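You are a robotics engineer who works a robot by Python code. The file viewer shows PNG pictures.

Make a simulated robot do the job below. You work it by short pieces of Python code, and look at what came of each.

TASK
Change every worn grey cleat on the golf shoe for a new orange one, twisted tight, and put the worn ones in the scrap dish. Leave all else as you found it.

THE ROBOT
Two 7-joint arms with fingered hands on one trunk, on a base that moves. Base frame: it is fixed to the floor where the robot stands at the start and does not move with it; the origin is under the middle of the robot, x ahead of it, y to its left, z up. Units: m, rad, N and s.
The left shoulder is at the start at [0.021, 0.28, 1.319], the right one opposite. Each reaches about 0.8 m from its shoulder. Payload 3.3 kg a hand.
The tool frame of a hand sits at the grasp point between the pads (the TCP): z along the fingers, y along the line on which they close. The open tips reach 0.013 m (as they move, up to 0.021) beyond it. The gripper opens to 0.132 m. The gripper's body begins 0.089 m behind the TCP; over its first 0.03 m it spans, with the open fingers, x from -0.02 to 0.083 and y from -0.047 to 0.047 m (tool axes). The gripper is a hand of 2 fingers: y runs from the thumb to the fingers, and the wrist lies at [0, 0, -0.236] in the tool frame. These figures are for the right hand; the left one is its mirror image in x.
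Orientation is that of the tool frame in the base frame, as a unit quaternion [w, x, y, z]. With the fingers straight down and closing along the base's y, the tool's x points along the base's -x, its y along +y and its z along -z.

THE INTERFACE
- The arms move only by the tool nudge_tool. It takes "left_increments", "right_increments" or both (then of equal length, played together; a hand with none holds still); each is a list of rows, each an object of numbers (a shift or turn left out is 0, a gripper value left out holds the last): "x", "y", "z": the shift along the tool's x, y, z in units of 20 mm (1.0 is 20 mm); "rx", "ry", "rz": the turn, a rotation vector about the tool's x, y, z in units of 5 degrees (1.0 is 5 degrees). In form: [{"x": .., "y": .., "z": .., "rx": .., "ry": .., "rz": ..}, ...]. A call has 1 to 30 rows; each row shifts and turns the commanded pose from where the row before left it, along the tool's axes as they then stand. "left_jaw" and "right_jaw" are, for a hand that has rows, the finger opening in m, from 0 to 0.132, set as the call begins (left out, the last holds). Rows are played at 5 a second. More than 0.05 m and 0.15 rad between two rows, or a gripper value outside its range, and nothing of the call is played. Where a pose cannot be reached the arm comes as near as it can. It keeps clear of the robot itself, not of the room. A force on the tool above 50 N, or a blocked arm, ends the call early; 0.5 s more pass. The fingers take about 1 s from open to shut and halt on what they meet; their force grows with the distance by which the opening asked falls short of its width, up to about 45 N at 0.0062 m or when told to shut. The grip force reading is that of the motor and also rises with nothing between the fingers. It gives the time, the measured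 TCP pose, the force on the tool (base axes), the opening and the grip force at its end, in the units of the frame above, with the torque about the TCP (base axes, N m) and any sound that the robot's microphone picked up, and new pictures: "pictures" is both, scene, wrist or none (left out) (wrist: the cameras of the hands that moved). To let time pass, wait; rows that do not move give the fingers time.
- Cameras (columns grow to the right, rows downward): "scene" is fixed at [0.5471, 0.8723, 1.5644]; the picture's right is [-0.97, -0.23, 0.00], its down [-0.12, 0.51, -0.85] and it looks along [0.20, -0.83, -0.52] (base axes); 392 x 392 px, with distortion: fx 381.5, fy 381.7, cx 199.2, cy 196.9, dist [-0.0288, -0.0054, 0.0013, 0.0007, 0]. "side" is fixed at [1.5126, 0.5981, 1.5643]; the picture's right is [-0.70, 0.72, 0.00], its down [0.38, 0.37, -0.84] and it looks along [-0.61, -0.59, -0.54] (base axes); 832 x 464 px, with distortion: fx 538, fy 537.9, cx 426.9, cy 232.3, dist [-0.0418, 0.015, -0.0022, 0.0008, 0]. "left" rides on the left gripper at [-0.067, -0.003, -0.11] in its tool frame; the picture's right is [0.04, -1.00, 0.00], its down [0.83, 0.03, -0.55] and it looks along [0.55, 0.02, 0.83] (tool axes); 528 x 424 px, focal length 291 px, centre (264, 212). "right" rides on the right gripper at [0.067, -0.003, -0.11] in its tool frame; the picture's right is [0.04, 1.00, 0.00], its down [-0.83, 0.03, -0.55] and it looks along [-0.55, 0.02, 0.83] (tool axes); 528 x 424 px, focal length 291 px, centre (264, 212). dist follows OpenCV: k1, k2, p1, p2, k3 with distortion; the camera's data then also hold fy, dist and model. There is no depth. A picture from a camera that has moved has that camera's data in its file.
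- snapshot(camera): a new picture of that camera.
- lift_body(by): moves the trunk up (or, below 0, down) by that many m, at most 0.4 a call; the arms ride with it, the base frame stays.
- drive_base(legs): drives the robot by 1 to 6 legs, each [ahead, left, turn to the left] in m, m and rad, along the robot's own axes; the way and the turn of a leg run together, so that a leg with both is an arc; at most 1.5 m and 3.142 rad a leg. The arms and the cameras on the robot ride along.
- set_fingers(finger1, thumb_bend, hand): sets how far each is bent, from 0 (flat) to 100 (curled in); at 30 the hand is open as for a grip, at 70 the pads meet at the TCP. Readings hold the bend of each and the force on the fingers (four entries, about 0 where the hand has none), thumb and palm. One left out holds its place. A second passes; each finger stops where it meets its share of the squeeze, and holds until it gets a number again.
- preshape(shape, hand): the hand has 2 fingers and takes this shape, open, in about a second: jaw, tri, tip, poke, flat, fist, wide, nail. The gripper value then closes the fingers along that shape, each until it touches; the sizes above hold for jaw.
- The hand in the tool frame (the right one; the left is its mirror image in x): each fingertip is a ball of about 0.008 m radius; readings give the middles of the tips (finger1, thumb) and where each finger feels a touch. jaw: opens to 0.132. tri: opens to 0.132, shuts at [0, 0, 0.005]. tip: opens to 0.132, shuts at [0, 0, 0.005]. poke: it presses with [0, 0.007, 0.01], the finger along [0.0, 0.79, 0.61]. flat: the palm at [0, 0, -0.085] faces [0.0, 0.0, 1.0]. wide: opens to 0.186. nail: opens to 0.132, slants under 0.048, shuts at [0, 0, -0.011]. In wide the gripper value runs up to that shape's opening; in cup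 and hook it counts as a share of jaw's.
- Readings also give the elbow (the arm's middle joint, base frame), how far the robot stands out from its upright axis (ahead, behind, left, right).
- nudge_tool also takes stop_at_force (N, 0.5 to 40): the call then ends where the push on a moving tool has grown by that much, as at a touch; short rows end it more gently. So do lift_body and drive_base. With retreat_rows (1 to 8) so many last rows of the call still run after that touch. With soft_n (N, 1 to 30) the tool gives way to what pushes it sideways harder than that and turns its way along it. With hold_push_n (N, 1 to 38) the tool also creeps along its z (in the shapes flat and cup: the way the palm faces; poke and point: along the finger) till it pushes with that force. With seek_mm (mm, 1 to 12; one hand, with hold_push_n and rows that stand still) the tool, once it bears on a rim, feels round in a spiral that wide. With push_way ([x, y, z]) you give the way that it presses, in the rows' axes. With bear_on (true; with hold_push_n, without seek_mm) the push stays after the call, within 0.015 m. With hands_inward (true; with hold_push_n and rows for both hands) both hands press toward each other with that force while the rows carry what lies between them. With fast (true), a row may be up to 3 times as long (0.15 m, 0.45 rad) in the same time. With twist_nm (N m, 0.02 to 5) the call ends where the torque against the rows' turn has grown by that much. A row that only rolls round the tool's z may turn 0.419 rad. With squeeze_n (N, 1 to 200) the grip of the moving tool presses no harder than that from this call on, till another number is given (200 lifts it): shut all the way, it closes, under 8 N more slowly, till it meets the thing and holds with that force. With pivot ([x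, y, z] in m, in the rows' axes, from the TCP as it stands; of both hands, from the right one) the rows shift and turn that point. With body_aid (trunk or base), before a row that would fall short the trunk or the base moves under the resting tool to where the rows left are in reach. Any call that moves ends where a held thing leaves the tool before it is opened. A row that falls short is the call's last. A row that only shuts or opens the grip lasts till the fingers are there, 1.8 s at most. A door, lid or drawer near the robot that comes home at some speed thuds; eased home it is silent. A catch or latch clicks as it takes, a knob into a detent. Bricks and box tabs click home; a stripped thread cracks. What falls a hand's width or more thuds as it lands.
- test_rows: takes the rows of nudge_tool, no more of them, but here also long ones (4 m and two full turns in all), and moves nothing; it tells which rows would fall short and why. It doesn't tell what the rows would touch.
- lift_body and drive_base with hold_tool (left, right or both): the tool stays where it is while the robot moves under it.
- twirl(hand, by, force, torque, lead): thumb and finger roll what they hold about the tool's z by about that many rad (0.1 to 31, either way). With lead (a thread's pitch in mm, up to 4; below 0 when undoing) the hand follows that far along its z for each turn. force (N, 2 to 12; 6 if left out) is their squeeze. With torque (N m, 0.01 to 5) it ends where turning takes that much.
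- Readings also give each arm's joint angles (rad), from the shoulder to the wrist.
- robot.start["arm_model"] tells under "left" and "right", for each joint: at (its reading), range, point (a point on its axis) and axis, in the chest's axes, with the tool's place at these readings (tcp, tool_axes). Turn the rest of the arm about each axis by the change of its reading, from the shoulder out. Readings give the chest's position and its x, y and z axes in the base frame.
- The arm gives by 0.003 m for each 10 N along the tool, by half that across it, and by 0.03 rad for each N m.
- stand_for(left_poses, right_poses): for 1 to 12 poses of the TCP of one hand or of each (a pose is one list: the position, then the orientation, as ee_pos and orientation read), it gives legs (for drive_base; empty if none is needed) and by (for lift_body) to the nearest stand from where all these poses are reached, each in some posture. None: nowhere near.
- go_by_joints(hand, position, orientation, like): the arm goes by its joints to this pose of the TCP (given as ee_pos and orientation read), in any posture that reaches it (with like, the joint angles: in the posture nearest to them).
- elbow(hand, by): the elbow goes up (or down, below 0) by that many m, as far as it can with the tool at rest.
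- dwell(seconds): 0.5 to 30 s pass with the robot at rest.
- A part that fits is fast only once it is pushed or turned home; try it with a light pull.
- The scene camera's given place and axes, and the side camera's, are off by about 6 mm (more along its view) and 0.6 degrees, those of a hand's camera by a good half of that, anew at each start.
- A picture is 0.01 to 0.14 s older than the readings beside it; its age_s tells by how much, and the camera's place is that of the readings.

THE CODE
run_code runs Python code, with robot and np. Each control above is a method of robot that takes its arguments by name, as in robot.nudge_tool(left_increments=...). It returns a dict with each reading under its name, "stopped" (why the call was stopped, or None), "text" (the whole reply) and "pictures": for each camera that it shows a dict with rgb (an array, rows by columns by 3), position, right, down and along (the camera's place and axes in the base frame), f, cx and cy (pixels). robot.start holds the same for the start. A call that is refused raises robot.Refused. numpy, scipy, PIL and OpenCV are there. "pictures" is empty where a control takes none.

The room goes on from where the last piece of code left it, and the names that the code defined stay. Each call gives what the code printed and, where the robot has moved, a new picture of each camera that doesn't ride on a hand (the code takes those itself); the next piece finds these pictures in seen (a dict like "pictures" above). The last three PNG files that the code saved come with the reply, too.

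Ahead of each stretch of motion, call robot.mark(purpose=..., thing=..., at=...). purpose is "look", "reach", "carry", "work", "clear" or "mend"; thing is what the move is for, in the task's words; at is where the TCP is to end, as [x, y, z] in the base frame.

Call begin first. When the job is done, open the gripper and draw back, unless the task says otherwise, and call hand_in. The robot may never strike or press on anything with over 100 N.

Request:
begin()

```text
The code runs in /workdir/runs/start0.
time_s: 0.0
left_ee_pos: [0.4351, 0.186, 1.2839]
left_orientation: [-0.001, 0.0, 1.0, 0.0]
left_force: [0.2, 0.6, 0.5]
left_moment: [-0.01, 0.0, -0.02]
left_opening: 0.1319
left_grip_force: 0.1
left_shape: jaw
left_bend: [30.0, 30.0]
left_finger forces: [0.0, 0.0, 0.1, 0.1, 0.0, 0.0]
left_fingertips: [[0.0005, 0.0742, 0.0061], [0.0001, -0.0748, 0.0054]]
left_joint angles: [2.482, -0.045, -2.431, 1.068, -1.431, 1.18, -2.377]
left_elbow: [0.2196, 0.2478, 1.5316]
right_ee_pos: [0.4493, -0.1495, 1.1948]
right_orientation: [0.0, 0.001, 1.0, 0.001]
right_force: [-0.4, -0.5, 0.1]
right_moment: [-0.03, 0.01, 0.0]
right_opening: 0.1318
right_grip_force: 0.0
right_shape: jaw
right_bend: [30.0, 30.0]
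right_finger forces: [0.0, 0.0, 0.1, 0.0, 0.0, 0.0]
right_fingertips: [[-0.0001, 0.074, 0.0052], [-0.0001, -0.0749, 0.0056]]
right_joint angles: [2.206, 0.044, -2.053, 1.147, -1.463, 0.747, 0.988]
right_elbow: [0.263, -0.2668, 1.4813]
trunk travel left (down, up): [-0.6, 0.161]
robot x, y, heading: [0.003, -0.0009, 0.002]
stands out: [0.526, 0.28, 0.341, 0.345]
chest position: [0.0066, 0.0002, 1.3173]
chest axes: [[1.0, 0.0, -0.0091], [0.0, 1.0, 0.0], [0.0091, 0.0, 1.0]]
at 0 s; pictures: scene, side
```

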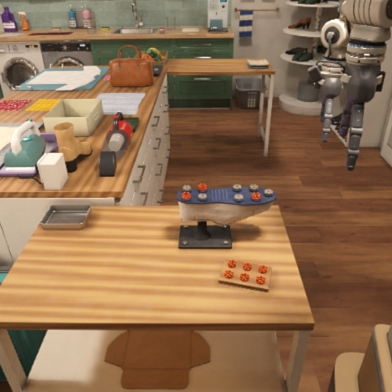

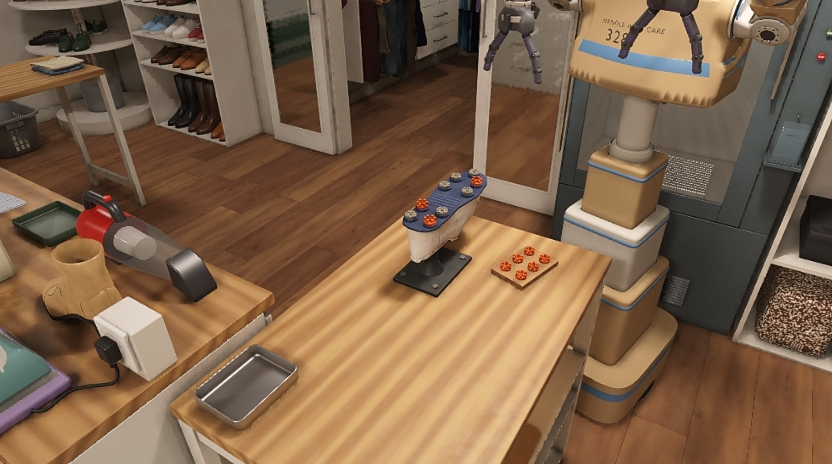

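```python
import numpy as np, cv2
from PIL import Image
print(robot.start.keys())
P=robot.start['pictures']
for k,v in P.items():
    print(k,{a:b for a,b in v.items() if a!='rgb'})
def crop(p,box,s,name):
    im=Image.fromarray(np.asarray(p['rgb']).astype(np.uint8)).crop(box)
    im=im.resize((im.width*s,im.height*s),Image.BICUBIC); im.save(name)
crop(P['scene'],(160,165,300,305),7,'a.png')
crop(P['side'],(380,150,580,310),6,'b.png')
print(robot.start['arm_model'])
```

```text
dict_keys(['stopped', 'text', 'time_s', 'left_ee_pos', 'left_orientation', 'left_force', 'left_moment', 'left_opening', 'left_grip_force', 'left_shape', 'left_bend', 'left_finger forces', 'left_fingertips', 'left_joint angles', 'left_elbow', 'right_ee_pos', 'right_orientation', 'right_force', 'right_moment', 'right_opening', 'right_grip_force', 'right_shape', 'right_bend', 'right_finger forces', 'right_fingertips', 'right_joint angles', 'right_elbow', 'trunk travel left (down, up)', 'robot x, y, heading', 'stands out', 'chest position', 'chest axes', 'pictures', 'arm_model'])
scene {'position': array([0.5471, 0.8723, 1.5644]), 'right': array([-0.973 , -0.2309,  0.    ]), 'down': array([-0.1207,  0.5087, -0.8524]), 'along': array([ 0.1968, -0.8294, -0.5228]), 'f': 381.5, 'cx': 199.2, 'cy': 196.9, 'fy': 381.7, 'dist': array([-0.0288, -0.0054,  0.0013,  0.0007,  0.    ]), 'model': 'radial', 'age_s': 0.046}
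right {'position': array([ 0.3824, -0.1508,  1.3034]), 'right': array([-0.0405,  0.9992, -0.0012]), 'down': array([0.8322, 0.0344, 0.5534]), 'along': array([ 0.553 ,  0.0215, -0.8329]), 'f': 290.6, 'cx': 264.0, 'cy': 212.0, 'age_s': 0.027}
left {'position': array([0.502 , 0.1841, 1.3936]), 'right': array([-4.170e-02, -9.991e-01, -2.000e-04]), 'down': array([-0.8319,  0.0346,  0.5539]), 'along': array([-0.5534,  0.0233, -0.8326]), 'f': 290.6, 'cx': 264.0, 'cy': 212.0, 'age_s': 0.041}
side {'position': array([1.5126, 0.5981, 1.5643]), 'right': array([-0.6963,  0.7177,  0.    ]), 'down': array([ 0.3848,  0.3734, -0.8441]), 'along': array([-0.6058, -0.5878, -0.5362]), 'f': 538.0, 'cx': 426.9, 'cy': 232.3, 'fy': 537.9, 'dist': array([-0.0418,  0.015 , -0.0022,  0.0008,  0.    ]), 'model': 'radial', 'age_s': 0.018}
{'left': {'at': [2.48238, -0.04485, -2.43124, 1.06849, -1.4303, 1.17984, -2.37679], 'range': [[-1.15192, 2.96706], [-0.40143, 2.56563], [-2.56563, 2.56563], [0.03491, 2.51327], [-1.46608, 1.46608], [-2.00713, 2.00713], [-3.00197, 3.00197]], 'point': [[0.0146, 0.2142, 0.0009], [0.0146, 0.2802, 0.0009], [0.0678, 0.2763, 0.0702], [0.2083, 0.2487, 0.2179], [0.3748, 0.1392, 0.2355], [0.4204, 0.1864, 0.2091], [0.4211, 0.1864, 0.1541]], 'axis': [[0.0, -1.0, 0.0], [-0.7929, 0.0, 0.6093], [-0.6087, 0.0448, -0.7922], [0.5378, 0.7574, -0.3704], [-0.2527, -0.2743, -0.9278], [-0.7211, 0.6928, -0.0085], [-0.0122, -0.0005, 0.9999]], 'slides': [False, False, False, False, False, False, False], 'tcp': [0.4233, 0.1865, -0.0272], 'tool_axes': [[-0.9999, 0.0005, -0.0122], [0.0005, 1.0, 0.0005], [0.0122, 0.0005, -0.9999]]}, 'right': {'at': [2.20662, 0.04363, -2.05163, 1.14668, -1.46276, 0.7463, 0.98733], 'range': [[-1.15192, 2.96706], [-0.40143, 2.56563], [-2.56563, 2.56563], [0.03491,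 2.51327], [-1.46608, 1.46608], [-2.00713, 2.00713], [-3.00197, 3.00197]], 'point': [[0.0146, -0.2142, 0.0009], [0.0146, -0.2802, 0.0009], [0.0846, -0.284, 0.0531], [0.2566, -0.2679, 0.1648], [0.3945, -0.123, 0.1701], [0.4353, -0.1495, 0.1187], [0.436, -0.1495, 0.0637]], 'axis': [[0.0, -1.0, 0.0], [0.5972, 0.0, -0.8021], [0.8013, -0.0437, 0.5966], [-0.5133, 0.4621, 0.7232], [0.6038, -0.4044, 0.6869], [0.551, 0.8345, 0.0069], [0.0129, -0.0003, -0.9999]], 'slides': [False, False, False, False, False, False, False], 'tcp': [0.4383, -0.1496, -0.1176], 'tool_axes': [[-0.9999, 0.0002, -0.0129], [0.0002, 1.0, -0.0003], [0.0129, -0.0003, -0.9999]]}}
at 0 s; pictures: a.png, b.png
```

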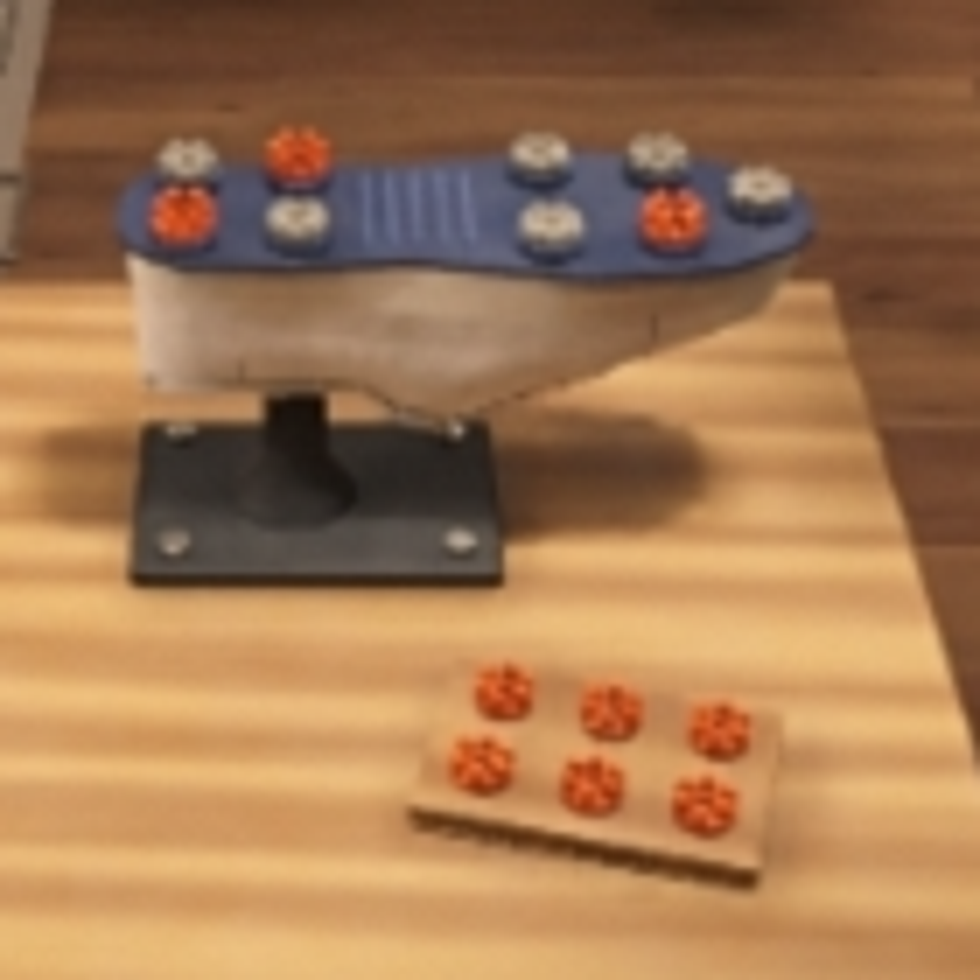

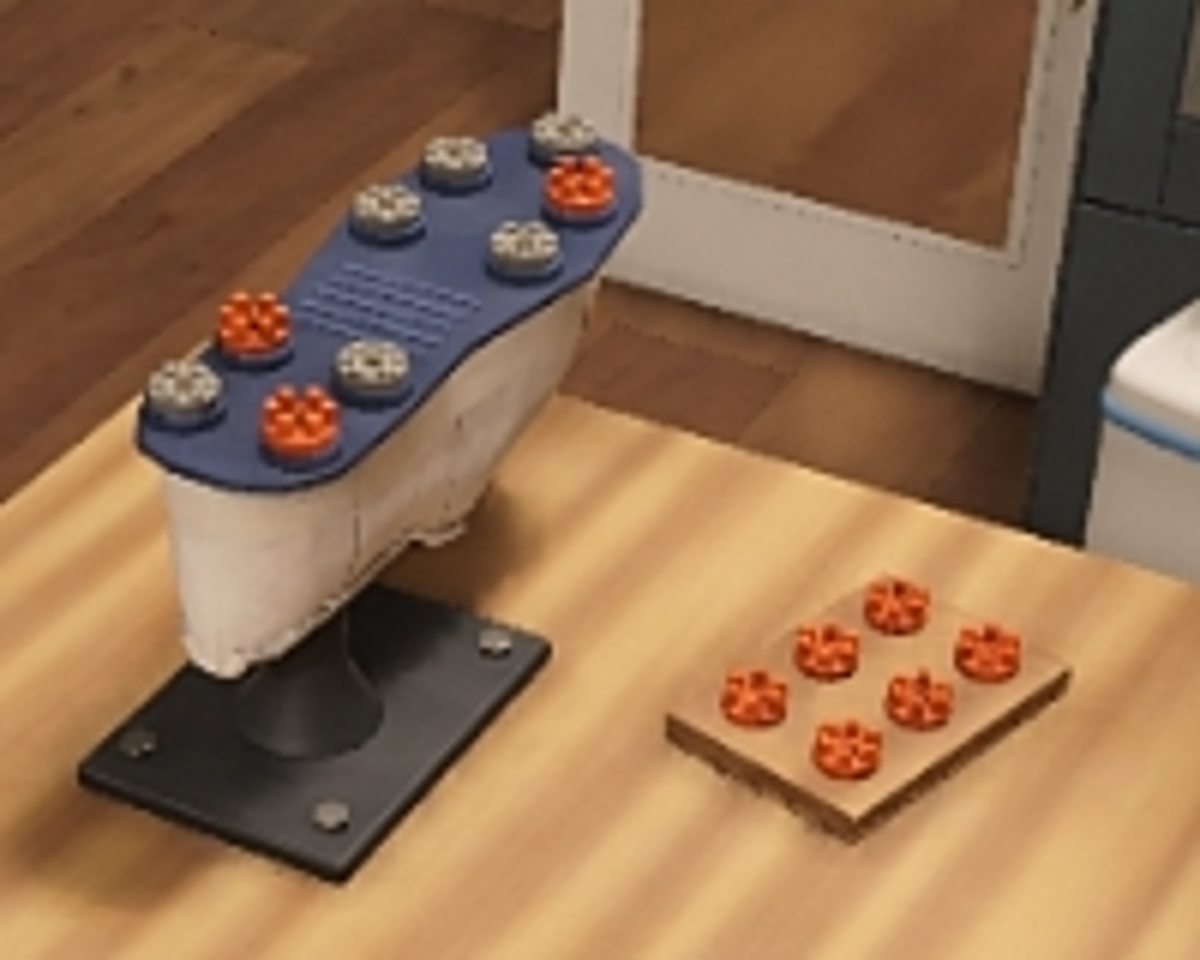

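```python
def ray(p,u,v):
    K=np.array([[p['f'],0,p['cx']],[0,p.get('fy',p['f']),p['cy']],[0,0,1.]])
    d=np.array(p.get('dist',np.zeros(5)),float)
    x=cv2.undistortPoints(np.array([[[u,v]]],float),K,d)[0,0]
    r=x[0]*np.array(p['right'])+x[1]*np.array(p['down'])+np.array(p['along'])
    return np.array(p['position']),r/np.linalg.norm(r)
def tri(rs):
    A=np.zeros((3,3));b=np.zeros(3)
    for o,r in rs:
        M=np.eye(3)-np.outer(r,r);A+=M;b+=M@o
    X=np.linalg.solve(A,b)
    return X,[np.linalg.norm(np.cross(X-o,r)) for o,r in rs]
def proj(p,X):
    X=np.atleast_2d(X)-np.array(p['position'])
    c=np.stack([X@np.array(p['right']),X@np.array(p['down']),X@np.array(p['along'])],1)
    K=np.array([[p['f'],0,p['cx']],[0,p.get('fy',p['f']),p['cy']],[0,0,1.]])
    return cv2.projectPoints(c,np.zeros(3),np.zeros(3),K,np.array(p.get('dist',np.zeros(5)),float))[0][:,0]
def atz(p,u,v,z):
    o,r=ray(p,u,v); return o+r*(z-o[2])/r[2]
A=lambda u,v:(160+u/7-.5,165+v/7-.5)
B=lambda u,v:(380+u/6-.5,150+v/6-.5)
pairs={'g1':((188,158),(184,385)),'o1':((183,210),(301,415)),'o2':((298,150),(254,320)),'g2':((297,214),(372,361)),
'g3':((540,153),(386,204)),'g4':((551,220),(524,242)),'g5':((658,153),(455,154)),'o3':((673,215),(579,180)),'g6':((760,186),(563,130)),
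'n1':((505,690),(755,696)),'n2':((611,710),(826,650)),'n3':((720,730),(897,603)),'n4':((482,763),(847,747)),'n5':((593,785),(919,699)),'n6':((705,805),(988,650)),
'boardc':((410,805),(855,822)),'boardc2':((760,868),(1071,668)),'plate':((131,577),(343,873)),'plate2':((502,577),(551,645))}
T0={}
for k,(a,b) in pairs.items():
    X,e=tri([ray(P['scene'],*A(*a)),ray(P['side'],*B(*b))]);T0[k]=X;print(k,X.round(4),np.round(e,4))
Image.fromarray(P['left']['rgb']).resize((1056,848),Image.BICUBIC).save('a.png')
Image.fromarray(P['right']['rgb']).resize((1056,848),Image.BICUBIC).save('b.png')
im=Image.new('RGB',(1400,700))
im.paste(Image.fromarray(P['scene']['rgb']).crop((30,180,100,250)).resize((700,700),Image.BICUBIC),(0,0))
im.paste(Image.fromarray(P['side']['rgb']).crop((180,320,320,460)).resize((700,700),Image.BICUBIC),(700,0))
im.save('c.png')
```

```text
g1 [ 0.8223 -0.1199  0.9743] [0.0045 0.0045]
o1 [ 0.8116 -0.072   0.9771] [0.0046 0.0046]
o2 [ 0.775  -0.1316  0.9778] [0.0042 0.0042]
g2 [ 0.764  -0.0823  0.9754] [0.0043 0.0043]
g3 [ 0.6708 -0.1608  0.9752] [0.0055 0.0055]
g4 [ 0.6574 -0.1013  0.9763] [0.0045 0.0045]
g5 [ 0.6196 -0.1703  0.9761] [0.005 0.005]
o3 [ 0.607  -0.1155  0.9786] [0.0055 0.0055]
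g6 [ 0.573  -0.1522  0.9763] [0.0053 0.0053]
n1 [0.6503 0.0201 0.8186] [0.004 0.004]
n2 [0.6056 0.0217 0.8184] [0.0043 0.0043]
n3 [0.5603 0.0243 0.8197] [0.0047 0.0047]
n4 [0.6523 0.0656 0.8184] [0.0041 0.0041]
n5 [0.6069 0.0674 0.8181] [0.0042 0.0042]
n6 [0.562  0.0694 0.8194] [0.0045 0.0045]
boardc [0.6776 0.0882 0.8097] [0.0032 0.0032]
boardc2 [0.5381 0.0934 0.8118] [0.0031 0.0031]
plate [ 0.8287 -0.0333  0.8036] [0.0041 0.0041]
plate2 [ 0.6656 -0.0703  0.8057] [0.0048 0.0048]
at 0 s; pictures: a.png, b.png, c.png
```

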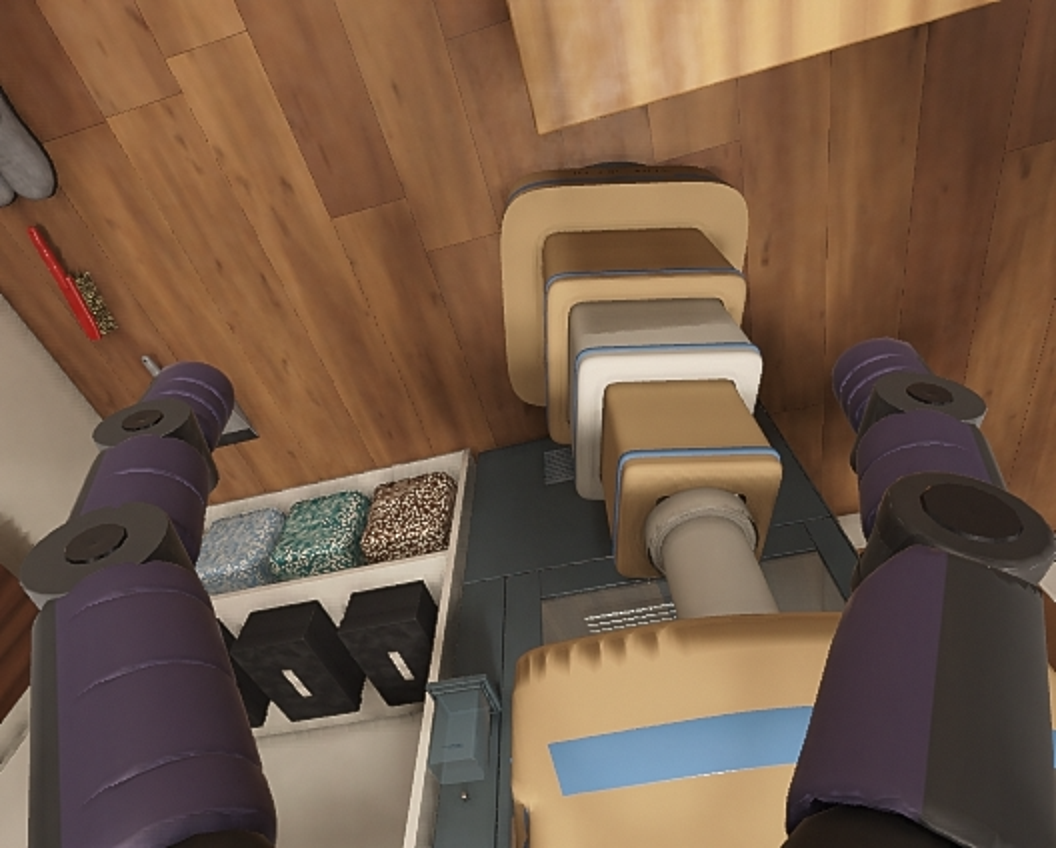

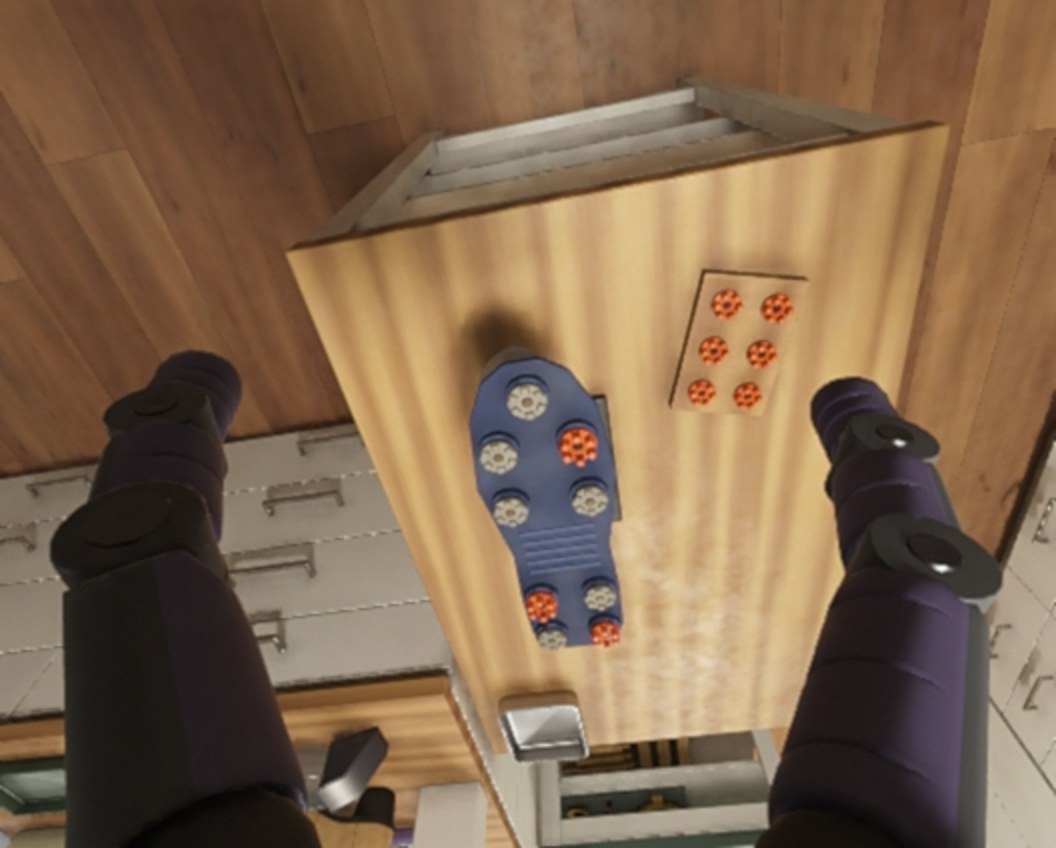

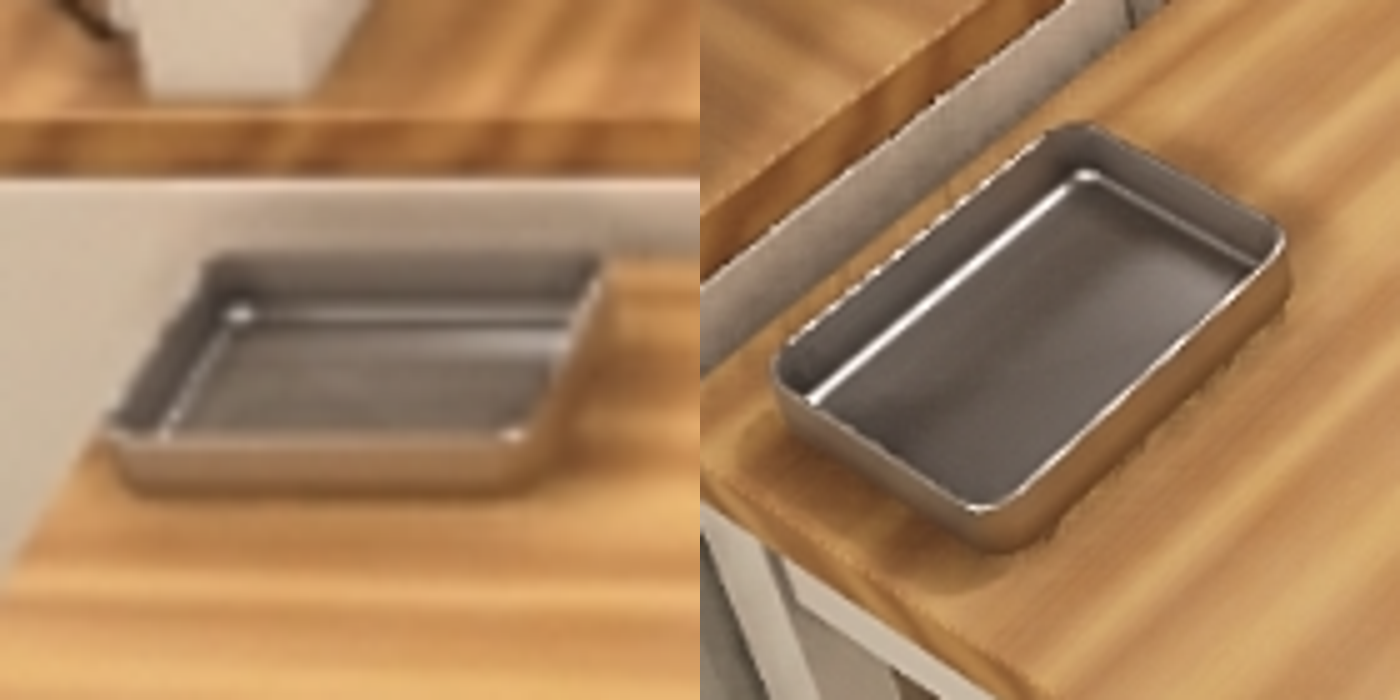

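```python
C=lambda u,v:(30+u/10-.5,180+v/10-.5)
D=lambda u,v:(180+(u-700)/5-.5,320+v/5-.5)
for k,(a,b) in {'d1':((112,432),(985,515)),'d2':((532,434),(1288,242)),'d3':((606,256),(1083,122)),'d4':((207,258),(772,368))}.items():
    X,e=tri([ray(P['scene'],*C(*a)),ray(P['side'],*D(*b))]);T0[k]=X;print(k,X.round(4),np.round(e,4))
for n,uv in {'near right':(278.5,205.5),'near left':(314,323),'far right':(50,206)}.items():
    print(n,atz(P['scene'],*uv,0.797).round(3))
for n,uv in {'near left':(612,257),'far right':(170,406),'a':(560,350),'b':(505,463),'c':(240,463),'d':(478,217)}.items():
    print(n,atz(P['side'],*uv,0.797).round(3))
for n,uv in {'near right':(143,126),'near left':(474,62),'x':(247,376),'y':(390,363)}.items():
    print(n,atz(P['right'],*uv,0.797).round(3))
R={'g6':(527,401),'g5':(498,457),'o3':(578,446),'g3':(511,511),'g4':(590,500),'o2':(541,606),'g2':(599,597),'g1':(551,638),'o1':(605,633),'n3':(727,304),'n6':(777,308),'n2':(713,350),'n5':(762,354),'n1':(702,392),'n4':(748,396)}
for k,uv in R.items():
    a,b=pairs[k]
    rs=[ray(P['scene'],*A(*a)),ray(P['side'],*B(*b)),ray(P['right'],uv[0]/2-.25,uv[1]/2-.25)]
    X,e=tri(rs);print(k,X.round(4),np.round(e,4))
crop(P['right'],(220,120,420,340),5,'a.png')
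Image.fromarray(P['scene']['rgb']).resize((1176,1176),Image.BICUBIC).save('b.png')
Image.fromarray(P['side']['rgb']).resize((1664,928),Image.BICUBIC).save('c.png')
```

```text
d1 [ 1.3182 -0.0349  0.8137] [0.0027 0.0027]
d2 [ 1.1756 -0.0648  0.8153] [0.0023 0.0023]
d3 [ 1.199  -0.1673  0.8211] [0.0037 0.0037]
d4 [ 1.3421 -0.1362  0.8201] [0.0052 0.0052]
near right [ 0.535 -0.354  0.797]
near left [0.416 0.176 0.797]
far right [ 1.362 -0.154  0.797]
near left [0.408 0.168 0.797]
far right [ 1.379 -0.169  0.797]
a [0.775 0.25  0.797]
b [1.053 0.325 0.797]
c [1.349 0.022 0.797]
d [ 0.49  -0.196  0.797]
near right [ 0.547 -0.357  0.797]
near left [0.425 0.178 0.797]
x [ 1.38  -0.168  0.797]
y [1.28  0.288 0.797]
g6 [ 0.5764 -0.146   0.9803] [0.0063 0.0062 0.0026]
g5 [ 0.6226 -0.1642  0.98  ] [0.006  0.0057 0.0026]
o3 [ 0.6098 -0.1101  0.9823] [0.0062 0.0061 0.0024]
g3 [ 0.6734 -0.1545  0.9791] [0.0063 0.0065 0.0026]
g4 [ 0.6597 -0.0965  0.9797] [0.0053 0.0051 0.0022]
o2 [ 0.7767 -0.1265  0.9811] [0.005  0.0049 0.0023]
g2 [ 0.7657 -0.0782  0.9787] [0.0053 0.0046 0.0022]
g1 [ 0.8237 -0.1151  0.9776] [0.0052 0.0052 0.0022]
o1 [ 0.8126 -0.0683  0.9797] [0.005  0.0052 0.0018]
n3 [0.5643 0.0281 0.8242] [0.0063 0.0049 0.0033]
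n6 [0.566  0.0728 0.8238] [0.0063 0.0046 0.0035]
n2 [0.6092 0.0257 0.8231] [0.006  0.0045 0.0032]
n5 [0.6109 0.0714 0.8231] [0.0062 0.0044 0.0036]
n1 [0.6536 0.0243 0.8234] [0.0057 0.0044 0.003 ]
n4 [0.6558 0.0695 0.8233] [0.006  0.0042 0.0034]
at 0 s; pictures: a.png, b.png, c.png
```

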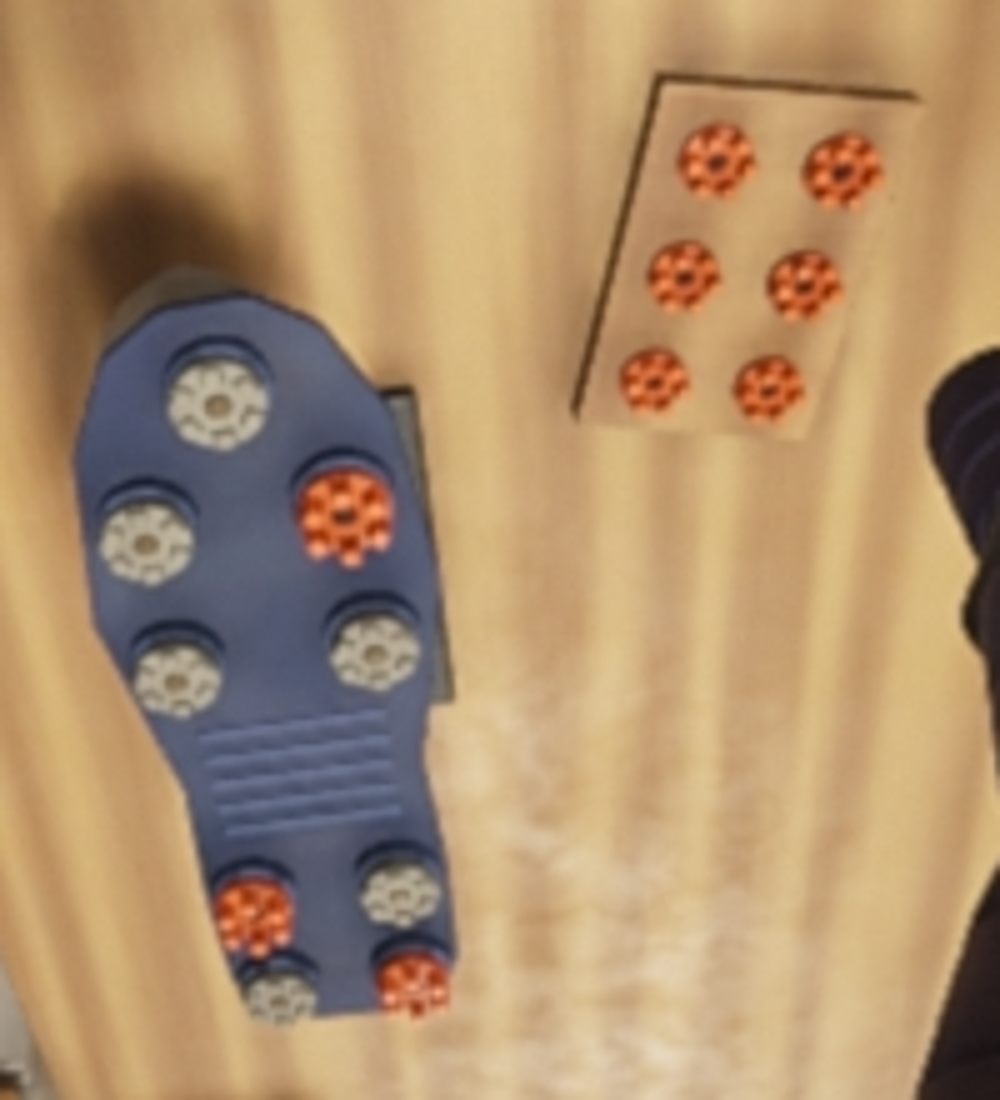

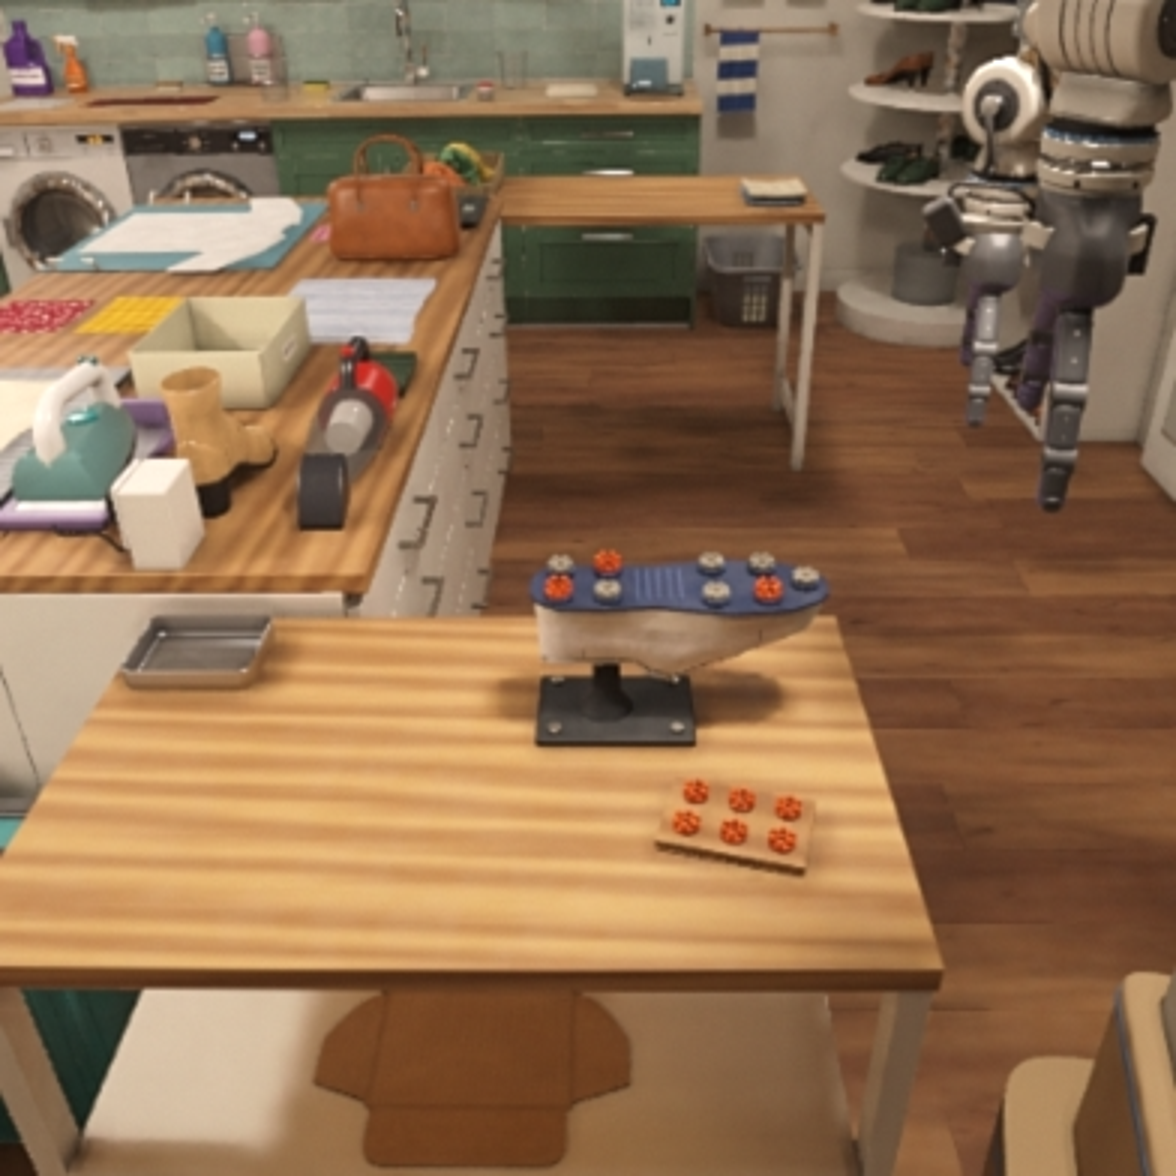

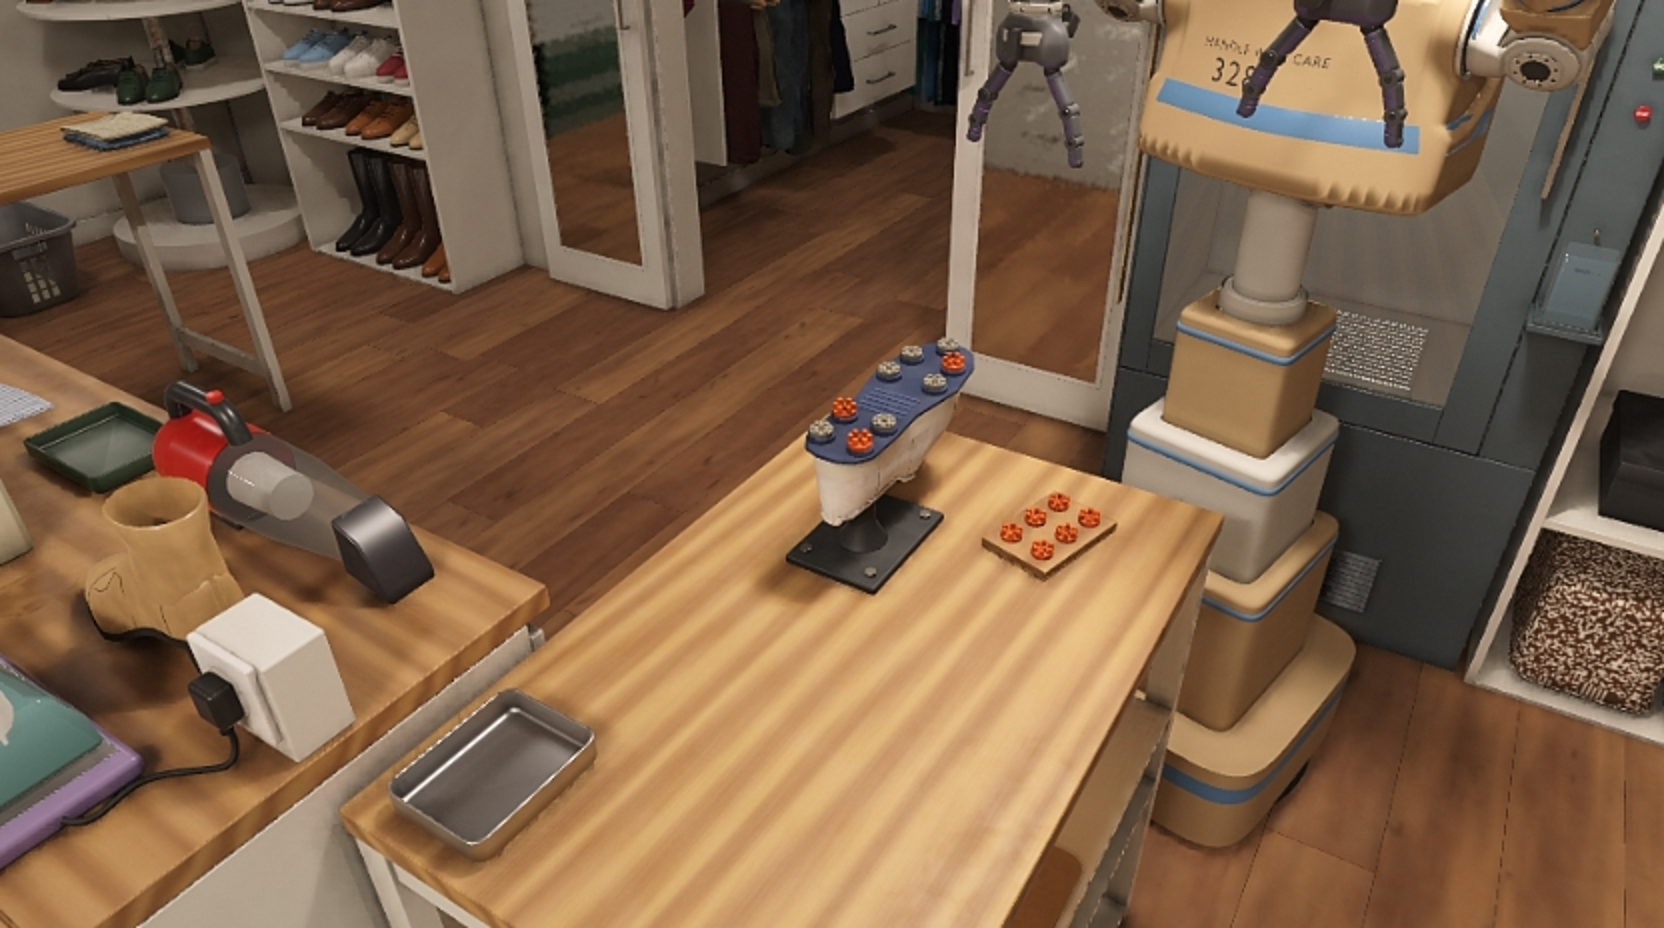

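```python
from scipy.spatial.transform import Rotation as Rot
def quat(R):
    q=Rot.from_matrix(R).as_quat(); return [q[3],q[0],q[1],q[2]]
def mat(q): return Rot.from_quat([q[1],q[2],q[3],q[0]]).as_matrix()
def down(yaw):  # yaw deg about base z from standard down pose
    return Rot.from_euler('z',yaw,degrees=True).as_matrix()@np.diag([-1.,1,-1])
G={'g6':[0.5764,-0.146,0.975],'g5':[0.6226,-0.1642,0.975],'g3':[0.6734,-0.1545,0.975],'g4':[0.6597,-0.0965,0.975],'g2':[0.7657,-0.0782,0.975],'g1':[0.8237,-0.1151,0.975]}
N={'n3':[0.5643,0.0281,0.818],'n6':[0.566,0.0728,0.818],'n2':[0.6092,0.0257,0.818],'n5':[0.6109,0.0714,0.818],'n1':[0.6536,0.0243,0.818],'n4':[0.6558,0.0695,0.818]}
dish=[1.26,-0.10,0.84]
def show(r): print({k:v for k,v in r.items() if k not in('pictures',)})
ps=lambda L,yaw:[list(p)+quat(down(yaw)) for p in L]
for name,kw in {'R g6':dict(right_poses=ps([G['g6']],0)),'R shoe':dict(right_poses=ps(G.values(),0)),'R shoe+board':dict(right_poses=ps(list(G.values())+list(N.values()),0)),
  'R shoe, L board':dict(right_poses=ps(G.values(),0),left_poses=ps(N.values(),0)),
  'L dish':dict(left_poses=ps([dish],0)),'R dish':dict(right_poses=ps([dish],0)),
  'L shoe+dish':dict(left_poses=ps(list(G.values())+[dish],-77)),
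  'R shoe+board, L dish':dict(right_poses=ps(list(G.values())+list(N.values()),-77),left_poses=ps([dish],-77))}.items():
    try:
        r=robot.stand_for(**kw); print(name); show(r)
    except Exception as e: print(name,'ERR',e)
```

```text
R g6
{'stopped': None, 'text': 'legs: [[0.15, 0.0, 0.0]]\nby: 0.0', 'legs': [[0.15, 0.0, 0.0]], 'by': 0.0}
R shoe
{'stopped': None, 'text': 'legs: [[0.15, -0.15, 0.0], [0.0, 0.0, 1.047]]\nby: 0.0', 'legs': [[0.15, -0.15, 0.0], [0.0, 0.0, 1.047]], 'by': 0.0}
R shoe+board
{'stopped': None, 'text': 'legs: [[0.075, 0.0, 0.0], [0.0, 0.0, 1.047]]\nby: -0.1', 'legs': [[0.075, 0.0, 0.0], [0.0, 0.0, 1.047]], 'by': -0.1}
R shoe, L board
{'stopped': None, 'text': 'legs: None\nby: None', 'legs': None, 'by': None}
L dish
{'stopped': None, 'text': 'legs: [[0.825, -0.6, 0.0], [0.0, 0.0, -0.262]]\nby: -0.1', 'legs': [[0.825, -0.6, 0.0], [0.0, 0.0, -0.262]], 'by': -0.1}
R dish
{'stopped': None, 'text': 'legs: [[0.9, 0.6, 0.0], [0.0, 0.0, 0.262]]\nby: -0.2', 'legs': [[0.9, 0.6, 0.0], [0.0, 0.0, 0.262]], 'by': -0.2}
L shoe+dish
{'stopped': None, 'text': 'legs: [[0.825, -0.6, 0.0], [0.0, 0.0, -0.262]]\nby: 0.0', 'legs': [[0.825, -0.6, 0.0], [0.0, 0.0, -0.262]], 'by': 0.0}
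R shoe+board, L dish
{'stopped': None, 'text': 'legs: None\nby: None', 'legs': None, 'by': None}
at 0 s; pictures: scene, side
```

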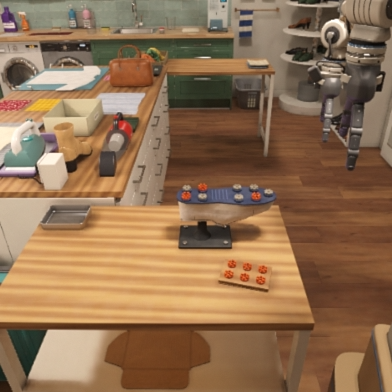

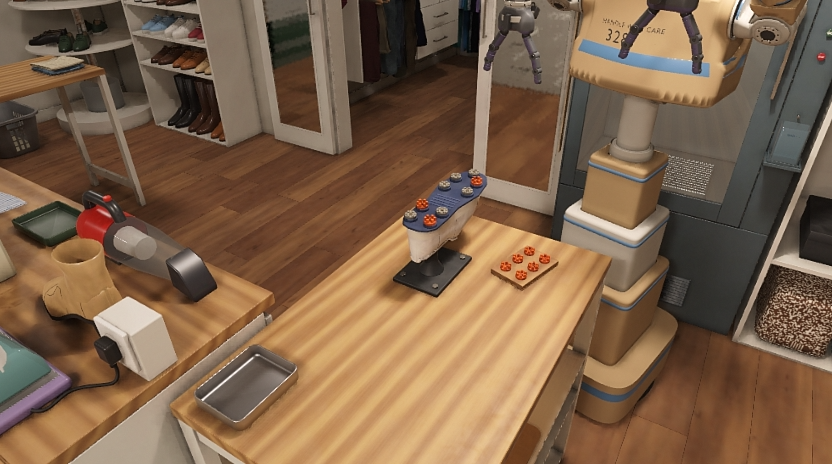

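```python
# counter corner
X,e=tri([ray(P['scene'],368/3,577/3),ray(P['side'],547/2,588/2)]);print('counter corner',X.round(3),e)
zc=X[2]
for uv in [(0,577/3),(502/3,190/3),(440/3,365/3)]: print('scene counter',atz(P['scene'],*uv,zc).round(3))
for uv in [(0,338/2),(130/2,925/2)]: print('side counter',atz(P['side'],*uv,zc).round(3))
# base in the left camera
for z in (0.2,0.25,0.3):
    print(z,[atz(P['left'],u/2,v/2,z).round(3)[:2] for u,v in [(505,215),(530,185),(620,181),(720,183),(747,210),(510,385)]])
    print('   side',[atz(P['side'],u/2,v/2,z).round(3)[:2] for u,v in [(1240,778),(1355,650),(1160,755)]])
# floor points
for n,uv in {'mirror door l':(945,375),'mirror door r':(1110,428),'locker':(1460,668),'shelf':(1466,685),'door2':(700,300),'small table leg':(287,410),'shoe shelf':(458,292)}.items():
    print(n,atz(P['side'],uv[0]/2,uv[1]/2,0).round(2))
for n,uv in {'small table leg':(797,468),'wall':(1140,440),'door':(1176,510),'counter foot':(487,610)}.items():
    print(n,atz(P['scene'],uv[0]/3,uv[1]/3,0).round(2))
AM=robot.start['arm_model']
def fk(side,q,all=False):
    m=AM[side];R=np.eye(3);t=np.zeros(3);pts=[]
    for i in range(7):
        a=np.array(m['axis'][i]);a=a/np.linalg.norm(a);p=np.array(m['point'][i])
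        pts.append(R@p+t)
        Ri=Rot.from_rotvec(a*(q[i]-m['at'][i])).as_matrix()
        t=t+R@(p-Ri@p);R=R@Ri
    pos=R@np.array(m['tcp'])+t;Rt=R@np.array(m['tool_axes']).T
    return (pos,Rt,pts) if all else (pos,Rt)
for s in('left','right'):
    print(s,np.round(fk(s,np.zeros(7),True)[2],3),fk(s,np.zeros(7))[0].round(3),fk(s,np.zeros(7))[1].round(2))
```

```text
counter corner [ 1.104 -0.248  0.843] [np.float64(0.0052669815418229645), np.float64(0.005266981541822591)]
scene counter [ 1.549 -0.134  0.843]
scene counter [ 1.586 -2.329  0.843]
scene counter [ 1.27  -0.957  0.843]
side counter [ 1.37  -1.413  0.843]
side counter [ 1.548 -0.132  0.843]
0.2 [array([0.21 , 0.242]), array([0.264, 0.19 ]), array([0.264, 0.017]), array([ 0.252, -0.177]), array([ 0.199, -0.237]), array([-0.179,  0.255])]
   side [array([0.218, 0.219]), array([-0.216,  0.228]), array([0.265, 0.098])]
0.25 [array([0.222, 0.24 ]), array([0.274, 0.19 ]), array([0.274, 0.024]), array([ 0.263, -0.162]), array([ 0.212, -0.22 ]), array([-0.151,  0.252])]
   side [array([0.266, 0.233]), array([-0.152,  0.242]), array([0.311, 0.117])]
0.3 [array([0.234, 0.238]), array([0.284, 0.19 ]), array([0.284, 0.031]), array([ 0.273, -0.146]), array([ 0.225, -0.202]), array([-0.122,  0.249])]
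   side [array([0.313, 0.247]), array([-0.089,  0.256]), array([0.356, 0.135])]
mirror door l [-0.83 -1.28  0.  ]
mirror door r [-0.91 -0.73  0.  ]
locker [-0.57  0.36  0.  ]
shelf [-0.52  0.39  0.  ]
door2 [-0.66 -2.28  0.  ]
small table leg [ 0.71 -2.54  0.  ]
shoe shelf [-0.09 -2.97  0.  ]
small table leg [ 0.69 -2.48 -0.  ]
wall [-0.41 -2.97  0.  ]
door [-0.43 -2.46  0.  ]
counter foot [ 1.39 -1.45  0.  ]
left [[ 0.015  0.214  0.001]
 [ 0.015  0.28   0.001]
 [ 0.015  0.28  -0.087]
 [ 0.044  0.28  -0.29 ]
 [ 0.017  0.28  -0.488]
 [ 0.017  0.28  -0.559]
 [ 0.017  0.28  -0.614]] [ 0.018  0.28  -0.795] [[-0.  1.  0.]
 [ 1.  0.  0.]
 [ 0.  0. -1.]]
right [[ 0.015 -0.214  0.001]
 [ 0.015 -0.28   0.001]
 [ 0.015 -0.28  -0.087]
 [ 0.044 -0.28  -0.29 ]
 [ 0.017 -0.28  -0.488]
 [ 0.017 -0.28  -0.559]
 [ 0.017 -0.28  -0.614]] [ 0.018 -0.28  -0.795] [[ 0.  1.  0.]
 [ 1. -0. -0.]
 [-0.  0. -1.]]
at 0 s; pictures: none, as the robot has not moved
```

```python
from scipy.optimize import least_squares
O=np.array([0.541,-0.355]);th0=np.arctan2(0.222,0.975);U=np.array([np.cos(th0),np.sin(th0)]);V=np.array([-U[1],U[0]])
def rod(a,t):
    K=np.array([[0,-a[2],a[1]],[a[2],0,-a[0]],[-a[1],a[0],0]]);return np.eye(3)+np.sin(t)*K+(1-np.cos(t))*K@K
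_AX={s:[np.array(a)/np.linalg.norm(a) for a in AM[s]['axis']] for s in AM};_PT={s:np.array(AM[s]['point']) for s in AM}
def fk(side,q,all=False):
    m=AM[side];R=np.eye(3);t=np.zeros(3);pts=[]
    for i in range(7):
        p=_PT[side][i];pts.append(R@p+t)
        Ri=rod(_AX[side][i],q[i]-m['at'][i]);t=t+R@(p-Ri@p);R=R@Ri
    pos=R@np.array(m['tcp'])+t;Rt=R@np.array(m['tool_axes']).T
    return (pos,Rt,pts) if all else (pos,Rt)
def ik(side,p,R,q0,w=0.02,zonly=False):
    lo,hi=np.array(AM[side]['range']).T;mid=(lo+hi)/2;half=(hi-lo)/2
    def f(q):
        a,b=fk(side,q)
        e=(b[:,2]-R[:,2]) if zonly else Rot.from_matrix(R.T@b).as_rotvec()
        return np.r_[(a-p)*10,e*2,w*((q-mid)/half)**3]
    r=least_squares(f,np.clip(q0,lo+1e-3,hi-1e-3),bounds=(lo,hi),max_nfev=60)
    a,b=fk(side,r.x)
    return r.x,np.linalg.norm(r.fun[:6])/10,np.min(np.minimum(r.x-lo,hi-r.x))
def tochest(p,stand,lift):
    x,y,h=stand;Rz=rod([0,0,1],h)
    return Rz.T@(np.array(p)-[x,y,1.317+lift])-[0.0066,0,0],Rz
q0=np.array(AM['left']['at'])
tg={**G,'n3':N['n3'],'n6':N['n6'],'n4':N['n4'],'dish':[1.24,-0.105,0.835]}
for (u,v,dh,lift) in [(0.23,-0.33,0,-0.08),(0.2,-0.36,-20,-0.08),(0.2,-0.36,15,-0.08)]:
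    xy=O+u*U+v*V;st=(*xy,th0+np.radians(dh));print('stand',u,v,dh,lift,np.round(st,3))
    for k,p in tg.items():
        pc,Rz=tochest(p,st,lift)
        q,e,m=ik('left',pc,down(0),q0,zonly=True)
        print('  ',k,pc.round(2),q.round(2),round(e,4),round(m,2),'elbow',fk('left',q,True)[2][3].round(2))
```

```text
stand 0.23 -0.33 0 -0.08 [ 0.839 -0.626  0.224]
   g6 [-0.16  0.53 -0.26] [-0.14  2.2  -2.52  2.2   0.85  0.26 -0.46] 0.0 0.05 elbow [0.01 0.52 0.16]
   g5 [-0.11  0.5  -0.26] [-0.36  2.22 -2.37  2.41  0.91  0.18 -0.47] 0.0001 0.11 elbow [0.05 0.52 0.16]
   g3 [-0.06  0.5  -0.26] [ 1.25  2.57 -1.42  2.51 -1.47  0.17 -1.58] 0.0309 0.0 elbow [-0.2   0.46  0.08]
   g4 [-0.06  0.56 -0.26] [ 1.28  2.57 -1.45  2.19 -1.47  0.19 -1.47] 0.0177 0.0 elbow [-0.2   0.46  0.07]
   g2 [ 0.04  0.55 -0.26] [ 2.04  1.21 -2.57  2.51 -1.47 -0.14 -1.96] 0.1544 0.0 elbow [0.13 0.55 0.03]
   g1 [ 0.09  0.5  -0.26] [ 2.31  1.19 -2.57  2.51 -1.47  0.09 -1.87] 0.1064 0.0 elbow [0.12 0.55 0.07]
   n3 [-0.13  0.7  -0.42] [ 1.47  2.22 -2.26  1.19 -0.86  0.32 -0.29] 0.0 0.31 elbow [-0.15  0.52 -0.  ]
   n6 [-0.12  0.74 -0.42] [ 1.64  2.04 -2.4   0.81 -0.94  0.47  0.  ] 0.0001 0.17 elbow [-0.1   0.55 -0.03]
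   n4 [-0.03  0.72 -0.42] [ 1.34  1.98 -2.2   1.22 -0.78  0.35 -0.3 ] 0.0001 0.36 elbow [-0.08  0.56  0.01]
   dish [ 0.5   0.42 -0.4 ] [ 1.48  0.33 -2.45  0.49 -0.95  0.72  0.55] 0.0001 0.11 elbow [ 0.29  0.36 -0.04]
stand 0.2 -0.36 -20 -0.08 [ 0.816 -0.662 -0.125]
   g6 [-0.31  0.48 -0.26] [ 0.55  2.57 -2.57  1.89 -0.12  0.49 -1.76] 0.0487 0.0 elbow [-0.13  0.45  0.19]
   g5 [-0.26  0.47 -0.26] [ 0.42  2.57 -2.57  2.1   0.05  0.36 -1.67] 0.0351 0.0 elbow [-0.1   0.45  0.21]
   g3 [-0.21  0.49 -0.26] [ 0.35  2.57 -2.57  2.2   0.21  0.31 -1.35] 0.0101 0.0 elbow [-0.09  0.45  0.21]
   g4 [-0.23  0.54 -0.26] [ 0.46  2.55 -2.57  1.95  0.2   0.46 -0.5 ] 0.0001 0.0 elbow [-0.11  0.46  0.2 ]
   g2 [-0.13  0.57 -0.26] [-0.28  2.2  -2.3   2.08  0.87  0.31 -0.4 ] 0.0 0.26 elbow [0.04 0.53 0.16]
   g1 [-0.07  0.54 -0.26] [ 1.26  2.57 -1.45  2.24 -1.47  0.18 -1.53] 0.0232 0.0 elbow [-0.2   0.46  0.07]
   n3 [-0.34  0.65 -0.42] [ 1.73  2.4  -2.57  0.46 -0.91  0.67  1.29] 0.009 0.0 elbow [-0.18  0.49 -0.06]
   n6 [-0.35  0.7  -0.42] [ 1.75  2.35 -2.57  0.43 -0.85  0.63 -0.55] 0.0295 0.0 elbow [-0.17  0.5  -0.06]
   n4 [-0.26  0.71 -0.42] [ 1.75  2.22 -2.57  0.51 -0.95  0.64  0.98] 0.0038 0.0 elbow [-0.14  0.52 -0.05]
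   dish [ 0.34  0.61 -0.4 ] [ 1.45  1.09 -1.91  0.93 -1.17  0.22  0.27] 0.0 0.3 elbow [ 0.17  0.53 -0.03]
stand 0.2 -0.36 15 -0.08 [ 0.816 -0.662  0.486]
   g6 [ 0.02  0.57 -0.26] [ 0.8   2.46 -1.39  2.25 -0.94  0.23 -0.47] 0.0 0.1 elbow [-0.13  0.48  0.15]
   g5 [ 0.05  0.53 -0.26] [ 2.14  1.19 -2.57  2.51 -1.47 -0.03 -1.91] 0.139 0.0 elbow [0.13 0.54 0.05]
   g3 [ 0.1   0.52 -0.26] [ 2.31  1.18 -2.57  2.51 -1.47  0.05 -1.92] 0.1093 0.0 elbow [0.12 0.54 0.07]
   g4 [ 0.12  0.57 -0.26] [ 2.21  1.43 -2.57  1.5  -1.47  0.2  -1.94] 0.1198 0.0 elbow [0.07 0.57 0.02]
   g2 [ 0.22  0.54 -0.26] [ 2.42  1.34 -2.57  1.79 -1.47  0.17 -1.8 ] 0.0497 0.0 elbow [0.09 0.56 0.05]
   g1 [ 0.26  0.48 -0.26] [ 2.55  1.32 -2.57  2.07 -1.47  0.17 -1.36] 0.0074 0.0 elbow [0.08 0.56 0.06]
   n3 [ 0.09  0.73 -0.42] [ 0.1   1.72 -1.21  1.18 -0.53  0.48 -0.23] 0.0 0.85 elbow [0.02 0.57 0.02]
   n6 [ 0.12  0.77 -0.42] [ 0.89  1.42 -1.76  0.57 -0.94  0.62  0.42] 0.0 0.53 elbow [ 0.07  0.56 -0.05]
   n4 [ 0.19  0.72 -0.42] [ 1.08  1.39 -1.67  0.76 -1.09  0.34  0.34] 0.0 0.38 elbow [ 0.08  0.56 -0.04]
   dish [ 0.63  0.29 -0.4 ] [ 1.42  0.05 -2.57  0.3  -0.67  0.73  2.3 ] 0.0597 0.0 elbow [ 0.3   0.28 -0.06]
at 0 s; pictures: none, as the robot has not moved
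```

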